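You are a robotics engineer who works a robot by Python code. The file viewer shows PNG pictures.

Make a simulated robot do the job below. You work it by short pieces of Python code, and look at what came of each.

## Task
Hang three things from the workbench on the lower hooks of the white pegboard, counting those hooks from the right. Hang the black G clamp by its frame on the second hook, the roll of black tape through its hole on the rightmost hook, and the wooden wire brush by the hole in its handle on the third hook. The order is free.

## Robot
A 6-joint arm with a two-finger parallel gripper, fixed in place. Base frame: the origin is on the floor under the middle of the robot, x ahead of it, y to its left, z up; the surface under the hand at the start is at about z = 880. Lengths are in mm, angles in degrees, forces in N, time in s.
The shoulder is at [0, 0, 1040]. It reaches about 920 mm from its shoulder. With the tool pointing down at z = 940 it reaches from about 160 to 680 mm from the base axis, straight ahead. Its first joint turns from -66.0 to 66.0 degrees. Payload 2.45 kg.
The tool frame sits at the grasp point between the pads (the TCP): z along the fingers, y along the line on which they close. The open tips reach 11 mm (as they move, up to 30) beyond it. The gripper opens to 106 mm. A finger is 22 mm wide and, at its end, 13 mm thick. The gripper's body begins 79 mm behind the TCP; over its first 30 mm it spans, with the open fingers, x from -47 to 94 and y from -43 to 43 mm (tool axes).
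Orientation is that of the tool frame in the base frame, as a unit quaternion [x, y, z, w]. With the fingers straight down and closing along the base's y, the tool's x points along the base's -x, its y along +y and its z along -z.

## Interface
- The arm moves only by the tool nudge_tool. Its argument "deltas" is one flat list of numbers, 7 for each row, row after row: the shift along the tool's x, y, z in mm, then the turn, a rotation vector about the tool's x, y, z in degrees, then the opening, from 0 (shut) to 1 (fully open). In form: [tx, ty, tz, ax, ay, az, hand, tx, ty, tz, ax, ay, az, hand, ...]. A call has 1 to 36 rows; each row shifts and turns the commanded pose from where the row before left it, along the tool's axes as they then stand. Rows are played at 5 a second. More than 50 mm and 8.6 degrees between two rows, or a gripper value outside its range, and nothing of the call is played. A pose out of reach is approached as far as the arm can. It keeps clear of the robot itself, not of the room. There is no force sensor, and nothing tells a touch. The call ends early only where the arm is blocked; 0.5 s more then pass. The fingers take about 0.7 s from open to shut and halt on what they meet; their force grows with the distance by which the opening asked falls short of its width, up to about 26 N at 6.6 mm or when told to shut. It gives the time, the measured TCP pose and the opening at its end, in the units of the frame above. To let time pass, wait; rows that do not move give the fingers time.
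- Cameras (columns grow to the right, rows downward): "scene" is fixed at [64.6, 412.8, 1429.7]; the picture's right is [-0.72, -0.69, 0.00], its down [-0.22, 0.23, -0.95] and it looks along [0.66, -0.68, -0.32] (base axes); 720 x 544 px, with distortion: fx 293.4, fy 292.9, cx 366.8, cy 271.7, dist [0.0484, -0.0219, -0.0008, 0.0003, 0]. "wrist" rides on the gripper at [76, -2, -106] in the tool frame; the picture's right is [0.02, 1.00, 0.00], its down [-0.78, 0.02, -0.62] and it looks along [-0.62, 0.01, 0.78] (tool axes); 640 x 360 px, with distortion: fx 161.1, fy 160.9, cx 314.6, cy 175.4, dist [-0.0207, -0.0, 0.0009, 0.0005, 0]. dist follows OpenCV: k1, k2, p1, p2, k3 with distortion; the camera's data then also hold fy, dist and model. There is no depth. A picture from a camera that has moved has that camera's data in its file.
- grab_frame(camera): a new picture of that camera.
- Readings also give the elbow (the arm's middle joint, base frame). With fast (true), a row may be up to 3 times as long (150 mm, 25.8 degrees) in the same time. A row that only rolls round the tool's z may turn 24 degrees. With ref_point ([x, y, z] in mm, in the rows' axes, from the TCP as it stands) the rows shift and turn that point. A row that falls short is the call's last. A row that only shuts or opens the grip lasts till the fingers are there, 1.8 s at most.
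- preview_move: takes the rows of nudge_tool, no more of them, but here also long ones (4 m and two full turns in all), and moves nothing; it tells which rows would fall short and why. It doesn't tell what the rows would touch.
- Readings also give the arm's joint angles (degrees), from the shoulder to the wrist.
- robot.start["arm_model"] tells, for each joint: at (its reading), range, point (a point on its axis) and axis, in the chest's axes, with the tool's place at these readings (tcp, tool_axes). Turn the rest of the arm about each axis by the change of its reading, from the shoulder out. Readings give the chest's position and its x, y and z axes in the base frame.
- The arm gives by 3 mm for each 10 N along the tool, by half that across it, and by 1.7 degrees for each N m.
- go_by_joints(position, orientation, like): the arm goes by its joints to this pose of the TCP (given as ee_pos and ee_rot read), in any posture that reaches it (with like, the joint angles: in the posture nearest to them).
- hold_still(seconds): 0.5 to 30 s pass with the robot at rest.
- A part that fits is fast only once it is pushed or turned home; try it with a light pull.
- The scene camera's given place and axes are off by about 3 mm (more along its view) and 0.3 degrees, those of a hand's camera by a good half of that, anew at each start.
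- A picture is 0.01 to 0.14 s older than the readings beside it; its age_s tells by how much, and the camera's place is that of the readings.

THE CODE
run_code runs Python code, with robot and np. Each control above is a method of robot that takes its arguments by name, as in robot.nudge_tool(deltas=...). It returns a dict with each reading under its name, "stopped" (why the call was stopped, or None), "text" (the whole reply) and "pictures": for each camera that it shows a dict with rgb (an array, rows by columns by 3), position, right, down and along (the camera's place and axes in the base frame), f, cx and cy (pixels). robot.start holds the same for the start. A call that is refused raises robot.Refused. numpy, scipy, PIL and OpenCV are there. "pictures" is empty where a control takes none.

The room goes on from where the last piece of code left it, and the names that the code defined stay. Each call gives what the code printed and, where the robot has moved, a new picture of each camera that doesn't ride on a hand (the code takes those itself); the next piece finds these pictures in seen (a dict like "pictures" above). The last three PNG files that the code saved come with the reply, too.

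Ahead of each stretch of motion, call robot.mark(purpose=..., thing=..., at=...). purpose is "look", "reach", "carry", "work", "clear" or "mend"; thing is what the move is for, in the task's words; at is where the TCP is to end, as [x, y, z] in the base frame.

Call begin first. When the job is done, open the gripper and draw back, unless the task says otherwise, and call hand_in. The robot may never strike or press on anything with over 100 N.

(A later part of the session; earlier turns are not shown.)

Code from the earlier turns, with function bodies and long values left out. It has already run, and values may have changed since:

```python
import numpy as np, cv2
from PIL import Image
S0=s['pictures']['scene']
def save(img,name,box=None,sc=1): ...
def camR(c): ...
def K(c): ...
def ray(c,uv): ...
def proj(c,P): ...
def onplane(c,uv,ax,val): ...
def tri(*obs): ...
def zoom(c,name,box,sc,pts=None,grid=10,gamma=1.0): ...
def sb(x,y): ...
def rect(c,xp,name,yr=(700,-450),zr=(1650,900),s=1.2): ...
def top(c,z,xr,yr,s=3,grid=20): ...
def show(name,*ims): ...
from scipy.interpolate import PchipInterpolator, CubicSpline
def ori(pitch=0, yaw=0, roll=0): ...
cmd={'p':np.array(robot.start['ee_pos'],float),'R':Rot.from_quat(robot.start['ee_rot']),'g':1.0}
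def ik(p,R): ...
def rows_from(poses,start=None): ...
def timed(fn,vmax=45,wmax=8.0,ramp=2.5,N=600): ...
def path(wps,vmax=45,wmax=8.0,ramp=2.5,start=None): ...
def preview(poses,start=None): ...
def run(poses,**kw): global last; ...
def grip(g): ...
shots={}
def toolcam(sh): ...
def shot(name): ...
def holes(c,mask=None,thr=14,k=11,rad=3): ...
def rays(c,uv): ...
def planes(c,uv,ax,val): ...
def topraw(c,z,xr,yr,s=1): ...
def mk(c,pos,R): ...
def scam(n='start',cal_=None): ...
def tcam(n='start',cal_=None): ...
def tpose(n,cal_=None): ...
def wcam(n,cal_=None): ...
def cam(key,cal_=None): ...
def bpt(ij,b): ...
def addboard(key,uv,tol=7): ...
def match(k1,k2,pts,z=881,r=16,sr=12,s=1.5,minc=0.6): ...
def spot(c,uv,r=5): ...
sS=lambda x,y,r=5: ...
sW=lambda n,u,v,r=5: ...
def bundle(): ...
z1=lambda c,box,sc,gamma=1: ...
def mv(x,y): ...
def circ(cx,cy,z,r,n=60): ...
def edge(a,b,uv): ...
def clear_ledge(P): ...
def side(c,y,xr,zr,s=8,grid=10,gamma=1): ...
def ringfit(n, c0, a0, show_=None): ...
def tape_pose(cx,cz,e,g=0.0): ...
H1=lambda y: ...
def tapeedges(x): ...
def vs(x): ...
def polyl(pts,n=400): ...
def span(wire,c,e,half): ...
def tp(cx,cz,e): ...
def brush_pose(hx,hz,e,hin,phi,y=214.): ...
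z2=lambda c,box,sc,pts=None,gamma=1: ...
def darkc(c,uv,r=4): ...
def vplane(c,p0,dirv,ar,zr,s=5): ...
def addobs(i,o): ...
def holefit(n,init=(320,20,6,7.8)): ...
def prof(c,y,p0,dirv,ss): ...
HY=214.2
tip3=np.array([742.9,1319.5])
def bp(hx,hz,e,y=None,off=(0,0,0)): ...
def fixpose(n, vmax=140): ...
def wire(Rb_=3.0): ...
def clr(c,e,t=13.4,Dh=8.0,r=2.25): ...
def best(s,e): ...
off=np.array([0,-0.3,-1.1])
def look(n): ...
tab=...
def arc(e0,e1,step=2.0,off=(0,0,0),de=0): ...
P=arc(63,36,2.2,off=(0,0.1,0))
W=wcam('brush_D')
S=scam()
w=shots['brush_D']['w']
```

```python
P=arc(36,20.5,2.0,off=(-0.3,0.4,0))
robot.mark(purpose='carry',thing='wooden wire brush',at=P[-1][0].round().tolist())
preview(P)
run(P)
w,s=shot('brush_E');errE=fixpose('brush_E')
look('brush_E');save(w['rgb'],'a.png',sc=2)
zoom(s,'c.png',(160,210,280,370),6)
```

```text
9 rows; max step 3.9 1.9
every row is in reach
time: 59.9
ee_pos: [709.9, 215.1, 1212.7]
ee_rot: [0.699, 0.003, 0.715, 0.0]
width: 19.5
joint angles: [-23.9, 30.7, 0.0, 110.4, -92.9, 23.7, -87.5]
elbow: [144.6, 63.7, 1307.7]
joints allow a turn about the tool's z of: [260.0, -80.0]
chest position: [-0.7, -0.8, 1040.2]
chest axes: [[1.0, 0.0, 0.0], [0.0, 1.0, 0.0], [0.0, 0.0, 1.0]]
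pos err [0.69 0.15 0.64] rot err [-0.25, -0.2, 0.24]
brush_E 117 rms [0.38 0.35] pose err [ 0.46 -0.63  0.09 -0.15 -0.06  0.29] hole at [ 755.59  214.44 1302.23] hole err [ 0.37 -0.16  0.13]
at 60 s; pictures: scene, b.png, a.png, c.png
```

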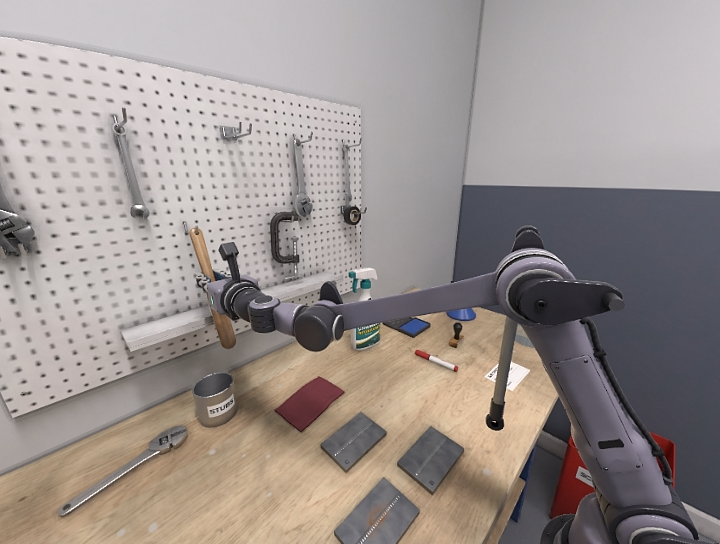

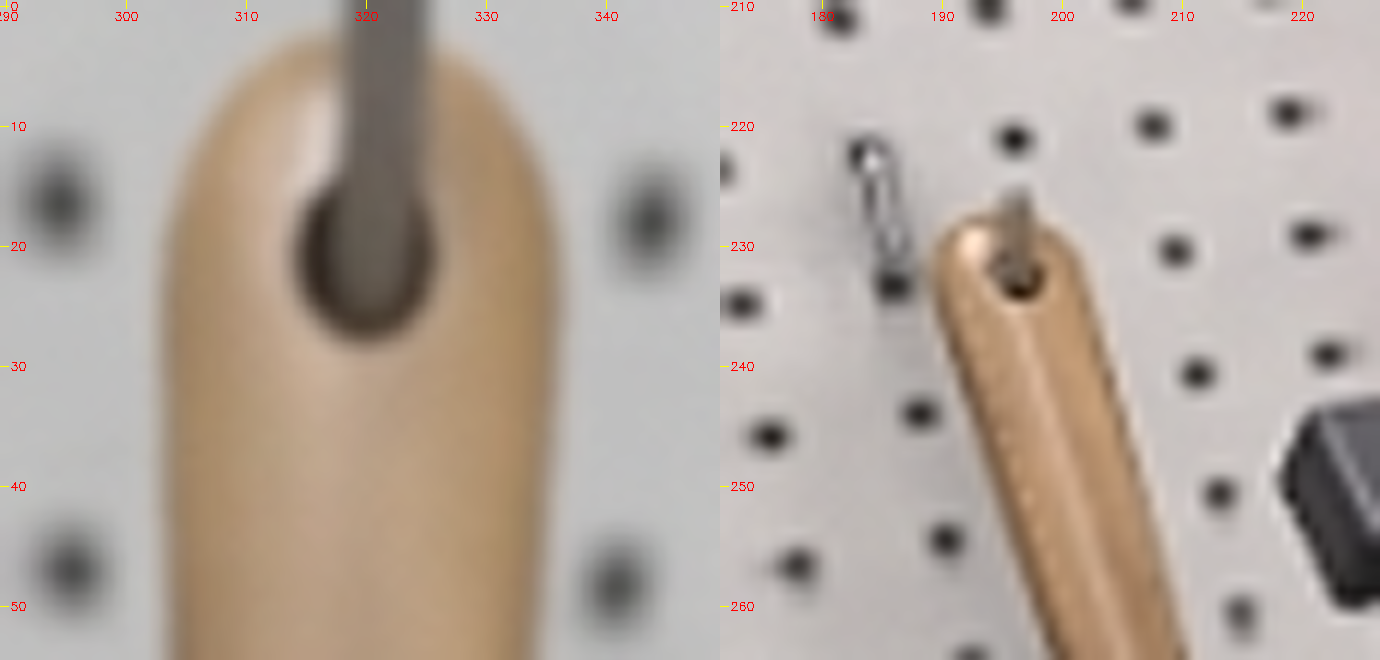

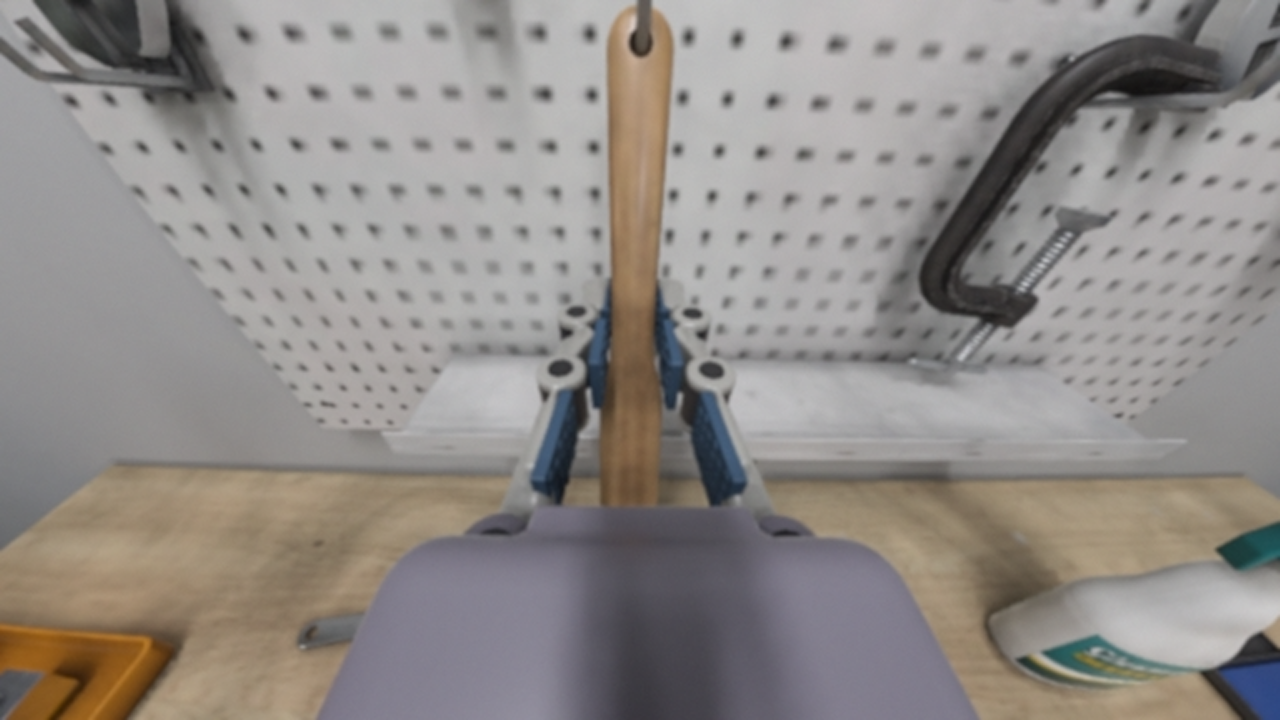

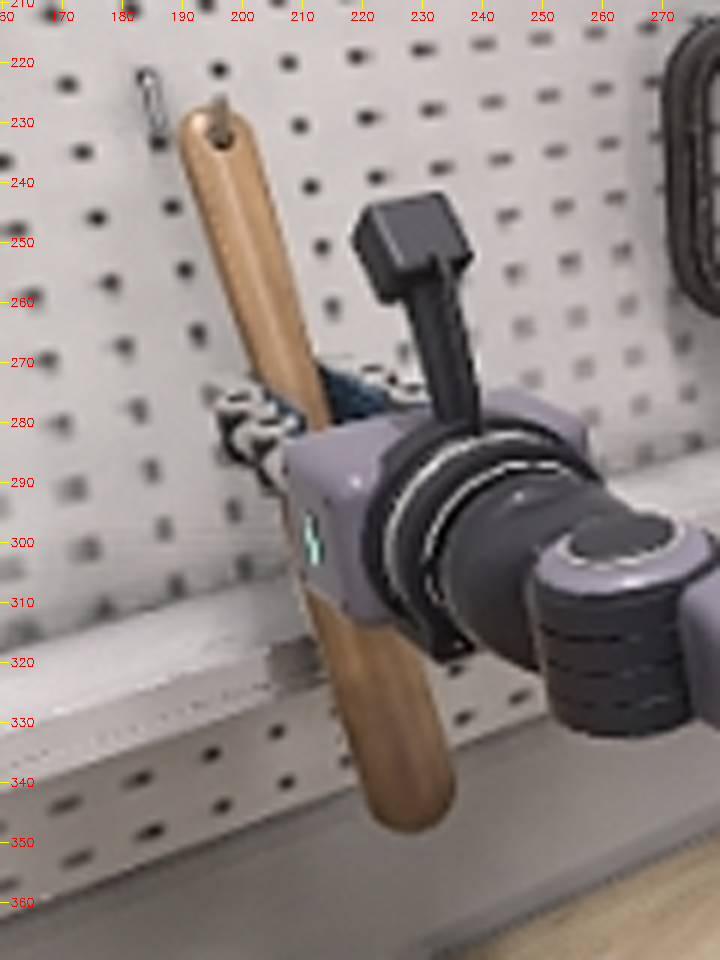

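```python
p0=cmd['p'].copy();R0=cmd['R']
robot.mark(purpose='clear',thing='wooden wire brush',at=(p0+[-120,0,25]).round().tolist())
run([(p0,R0,0.30),(p0,R0,0.45),(p0,R0,0.6)])
w,s=shot('brush_rel')
show('b.png',z2(w,(280,0,360,70),9,gamma=0.9),z2(s,(170,205,240,275),9));save(w['rgb'],'a.png',sc=2)
zoom(s,'c.png',(160,210,280,370),6)
```

```text
time: 61.3
ee_pos: [710.0, 215.1, 1212.6]
ee_rot: [0.7, 0.001, 0.714, -0.002]
width: 63.2
joint angles: [-23.8, 30.7, 0.0, 110.4, -92.7, 23.7, -87.4]
elbow: [144.6, 63.7, 1307.7]
joints allow a turn about the tool's z of: [260.0, -80.0]
chest position: [-0.7, -0.8, 1040.2]
chest axes: [[1.0, 0.0, 0.0], [0.0, 1.0, 0.0], [0.0, 0.0, 1.0]]
pos err [0.79 0.15 0.54] rot err [0.08, -0.03, 0.24]
at 61 s; pictures: scene, b.png, a.png, c.png
```

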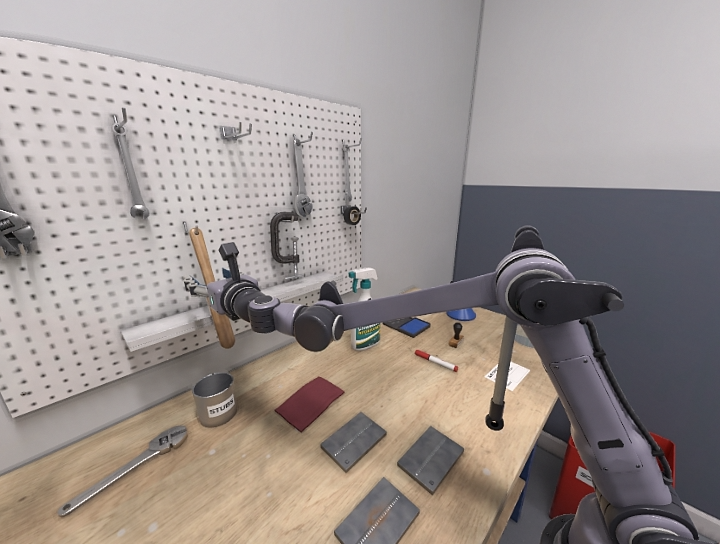

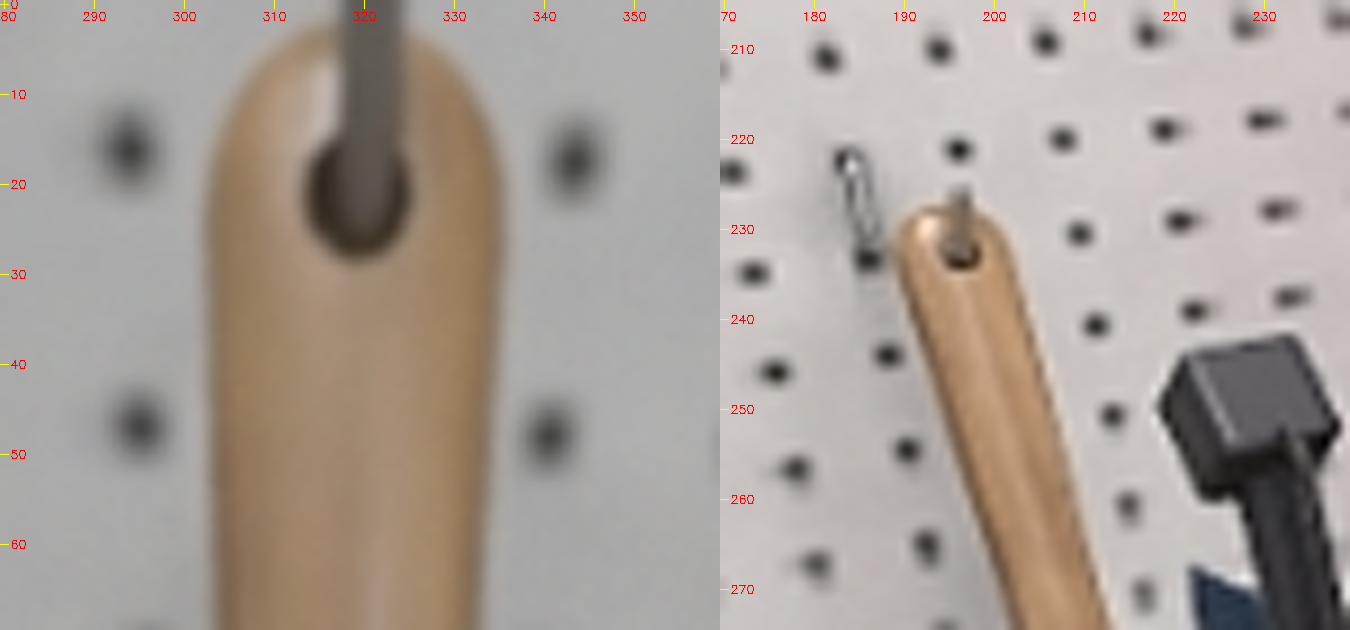

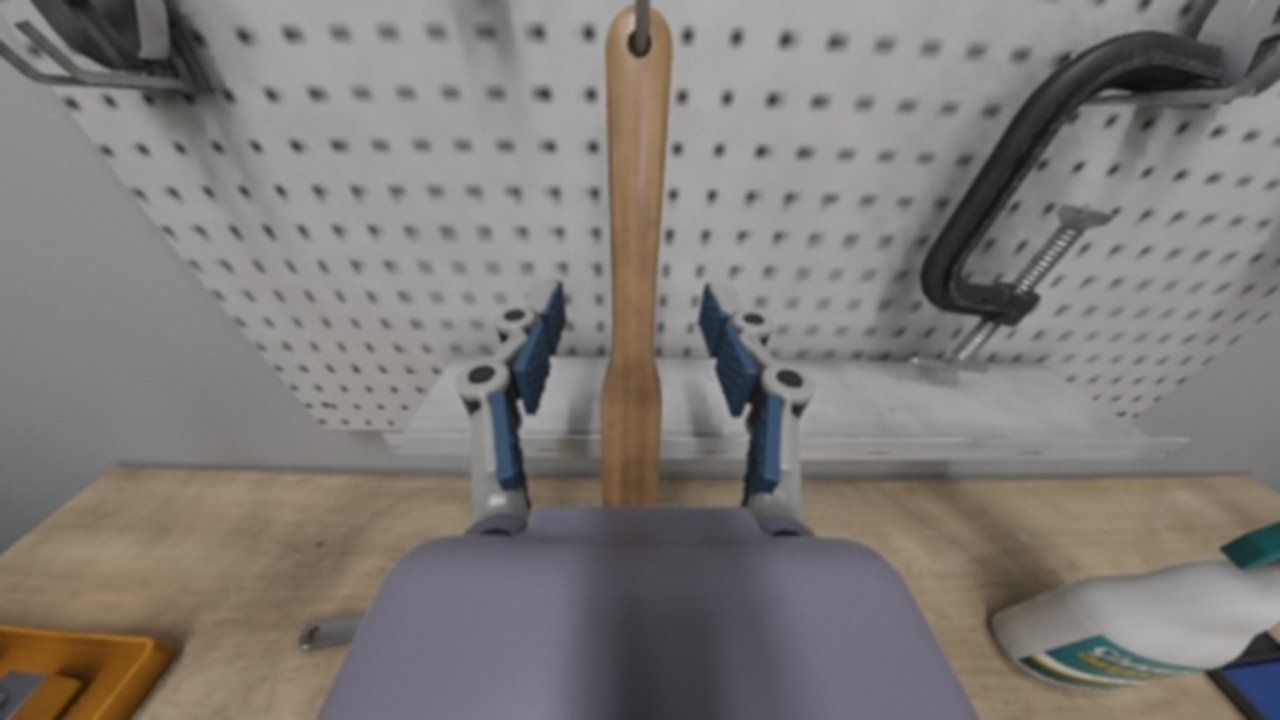

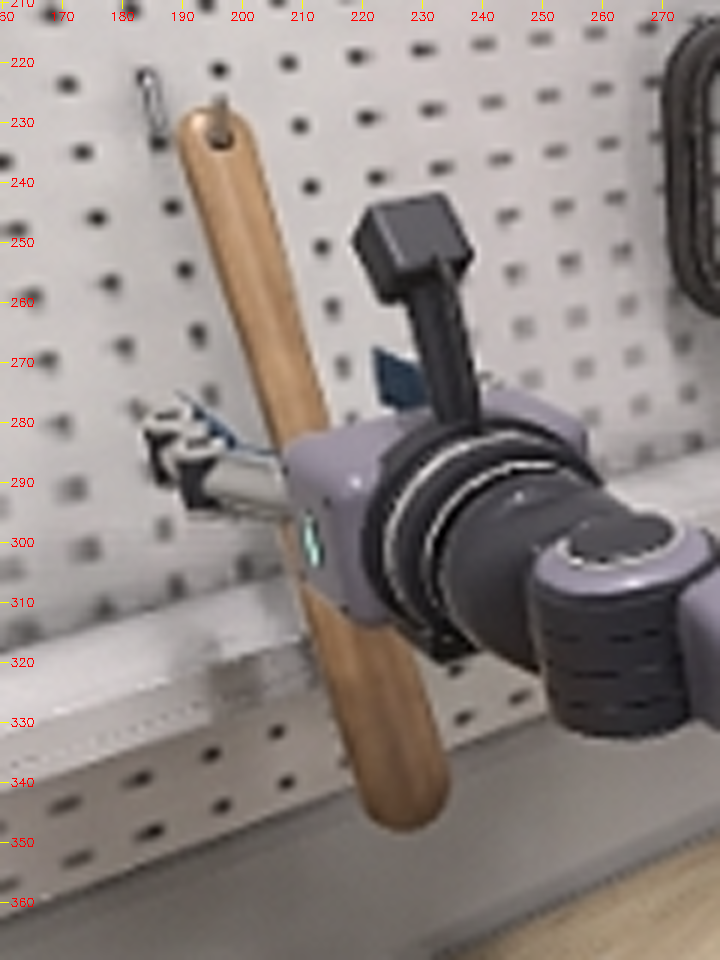

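```python
P=path([(p0+[-55,0,4],ori(-89,180),0.85),(p0+[-140,-15,40],ori(-78,180),1.0)],vmax=32,ramp=2.5)
robot.mark(purpose='clear',thing='wooden wire brush',at=P[-1][0].round().tolist())
preview(P)
run(P)
w,s=shot('end')
save(w['rgb'],'a.png',sc=2)
zoom(s,'b.png',(160,180,390,370),6)
d=np.abs(s['rgb'].astype(int)-S0['rgb'].astype(int)).max(2)
Image.fromarray(np.hstack([s['rgb'],np.repeat(np.clip(d*3,0,255).astype(np.uint8)[...,None],3,2)])).save('c.png')
```

```text
8 rows; max step 26.7 3.5
every row is in reach
time: 63.4
ee_pos: [569.9, 199.3, 1251.9]
ee_rot: [0.776, -0.001, 0.63, 0.0]
width: 104.4
joint angles: [-29.9, 3.4, 0.0, 100.7, -67.1, 32.0, -109.6]
elbow: [17.3, 7.6, 1350.4]
joints allow a turn about the tool's z of: [280.0, -60.0]
chest position: [-0.7, -0.8, 1040.2]
chest axes: [[1.0, 0.0, 0.0], [0.0, 1.0, 0.0], [0.0, 0.0, 1.0]]
pos err [ 0.69 -0.65 -0.16] rot err [0.07, -0.14, -0.09]
at 63 s; pictures: scene, a.png, b.png, c.png
```

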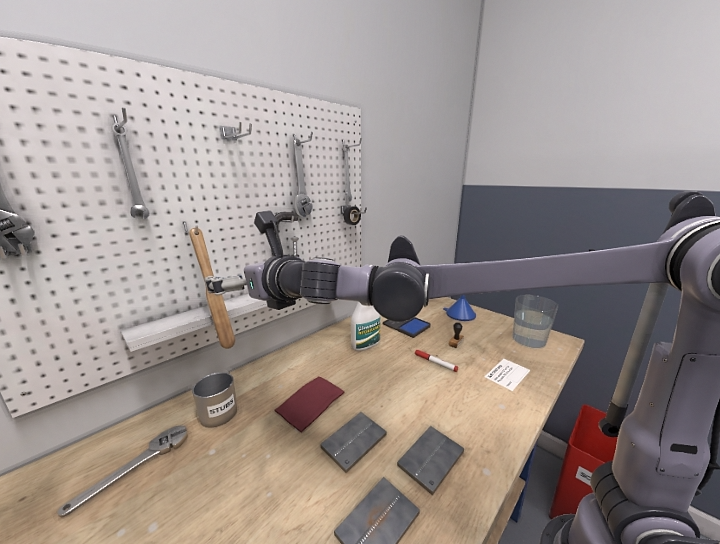

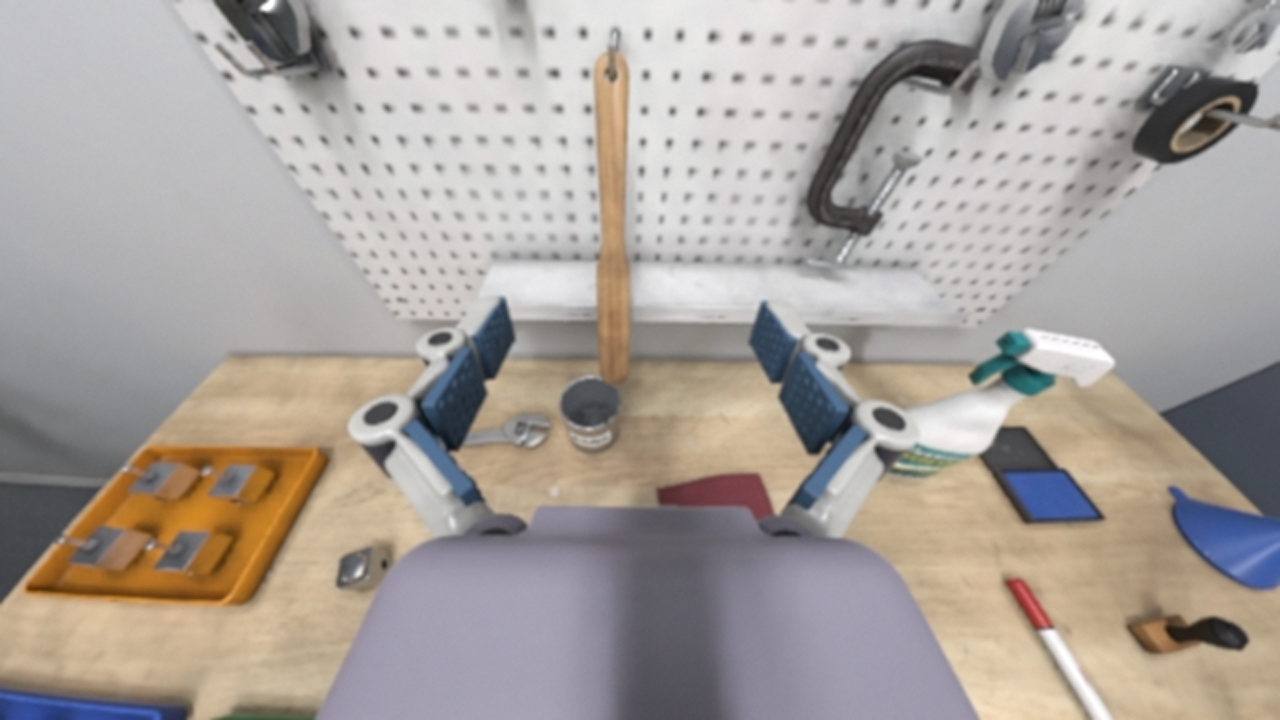

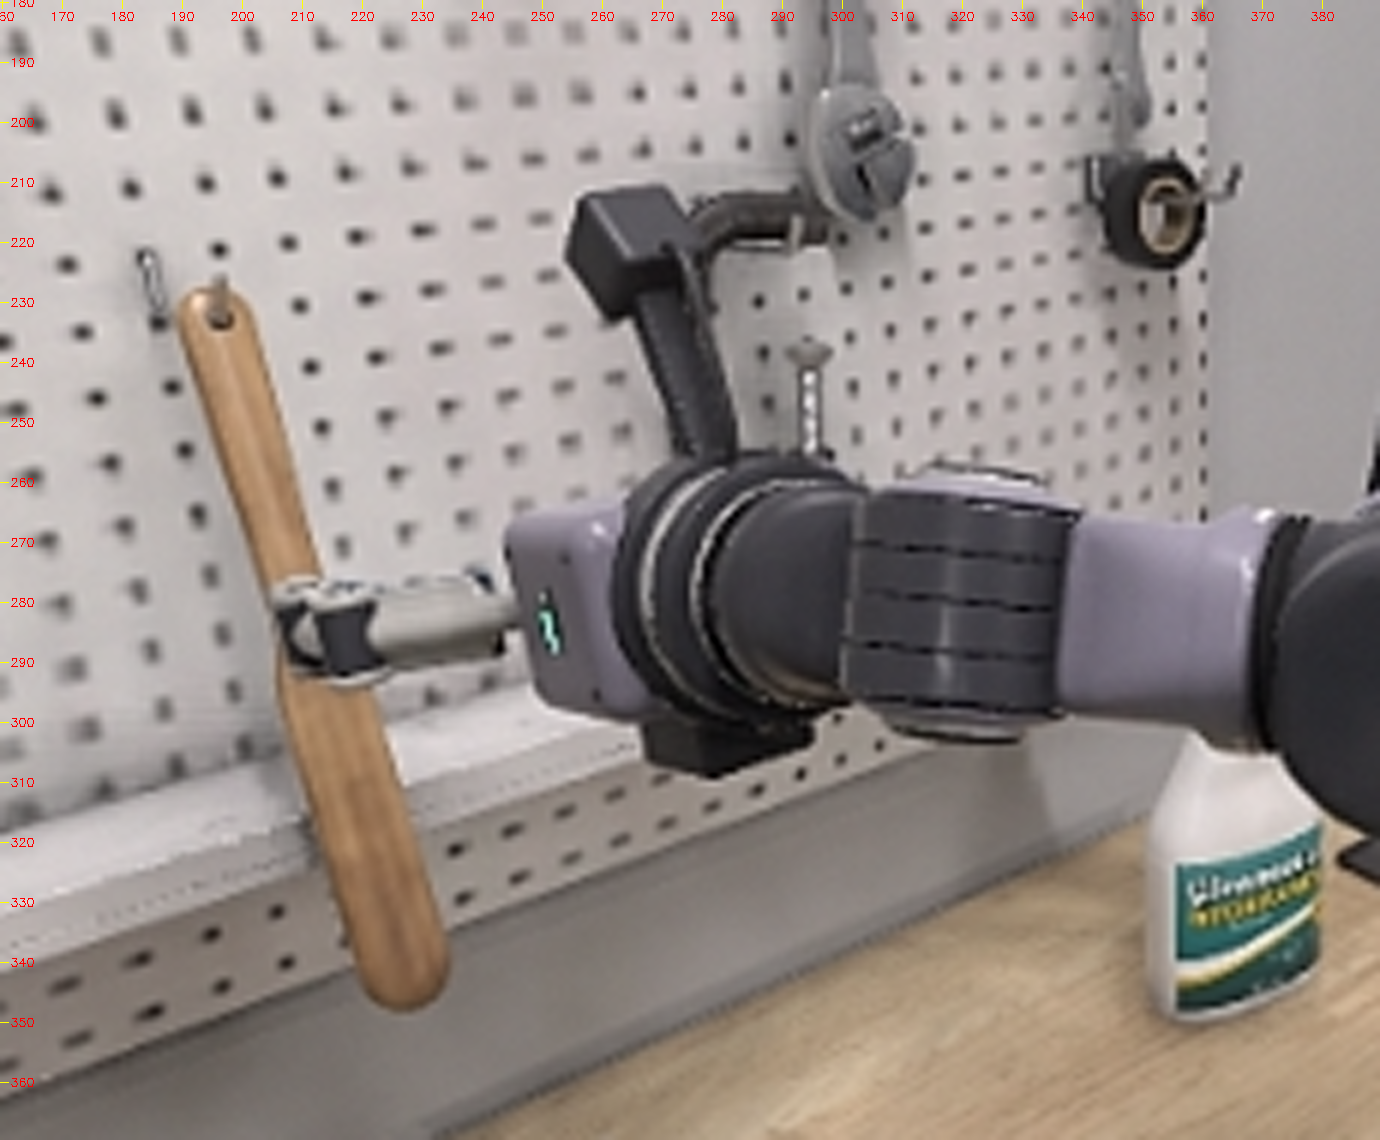

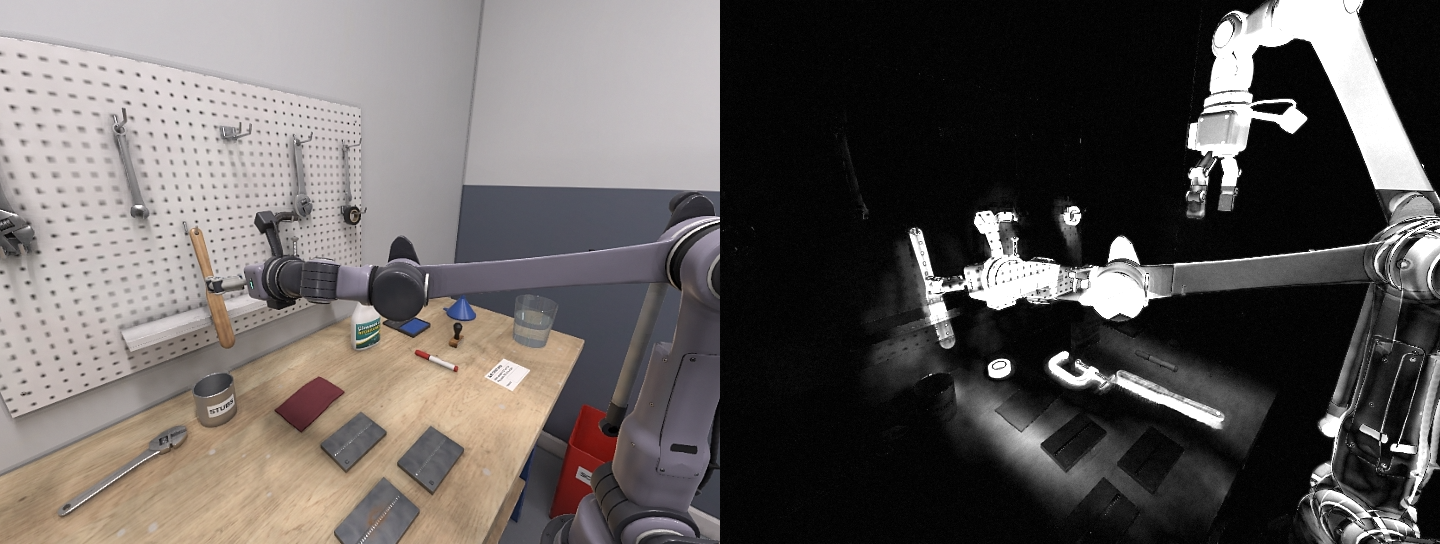

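```python
last=robot.hold_still(seconds=2)
w2,s2=shot('end2')
d=np.abs(cv2.GaussianBlur(w2['rgb'],(0,0),1).astype(int)-cv2.GaussianBlur(shots['end']['w']['rgb'],(0,0),1).astype(int)).max(2)
print('largest change in hand picture: brush',d[20:195,290:322].max(),'clamp',d[15:140,400:495].max(),'tape',d[30:85,565:635].max(),last['width'])
save(w2['rgb'],'a.png',sc=2)
```

```text
largest change in hand picture: brush 18 clamp 28 tape 22 104.4
at 65 s; pictures: scene, a.png
```

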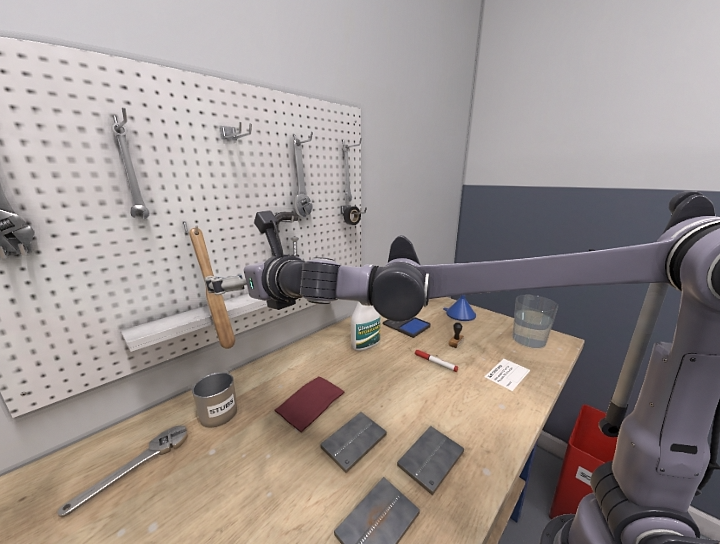

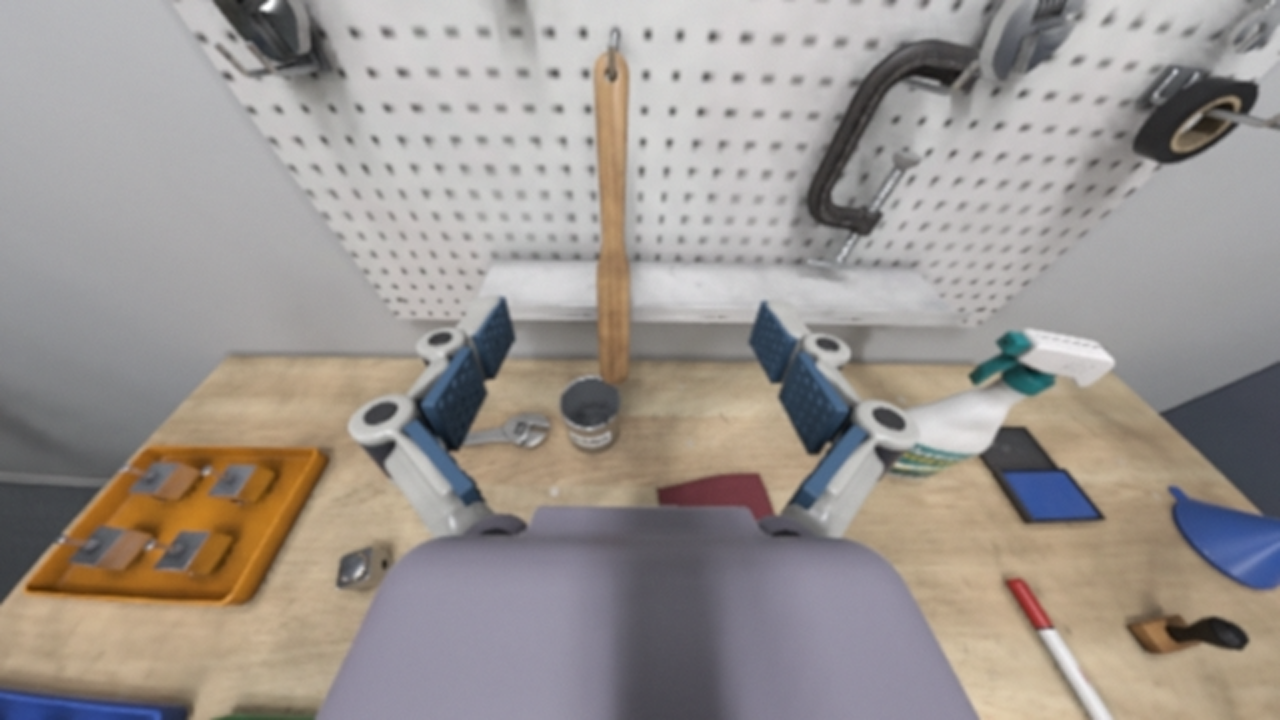

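Request:
hand_in()

```text
Handed in.
```

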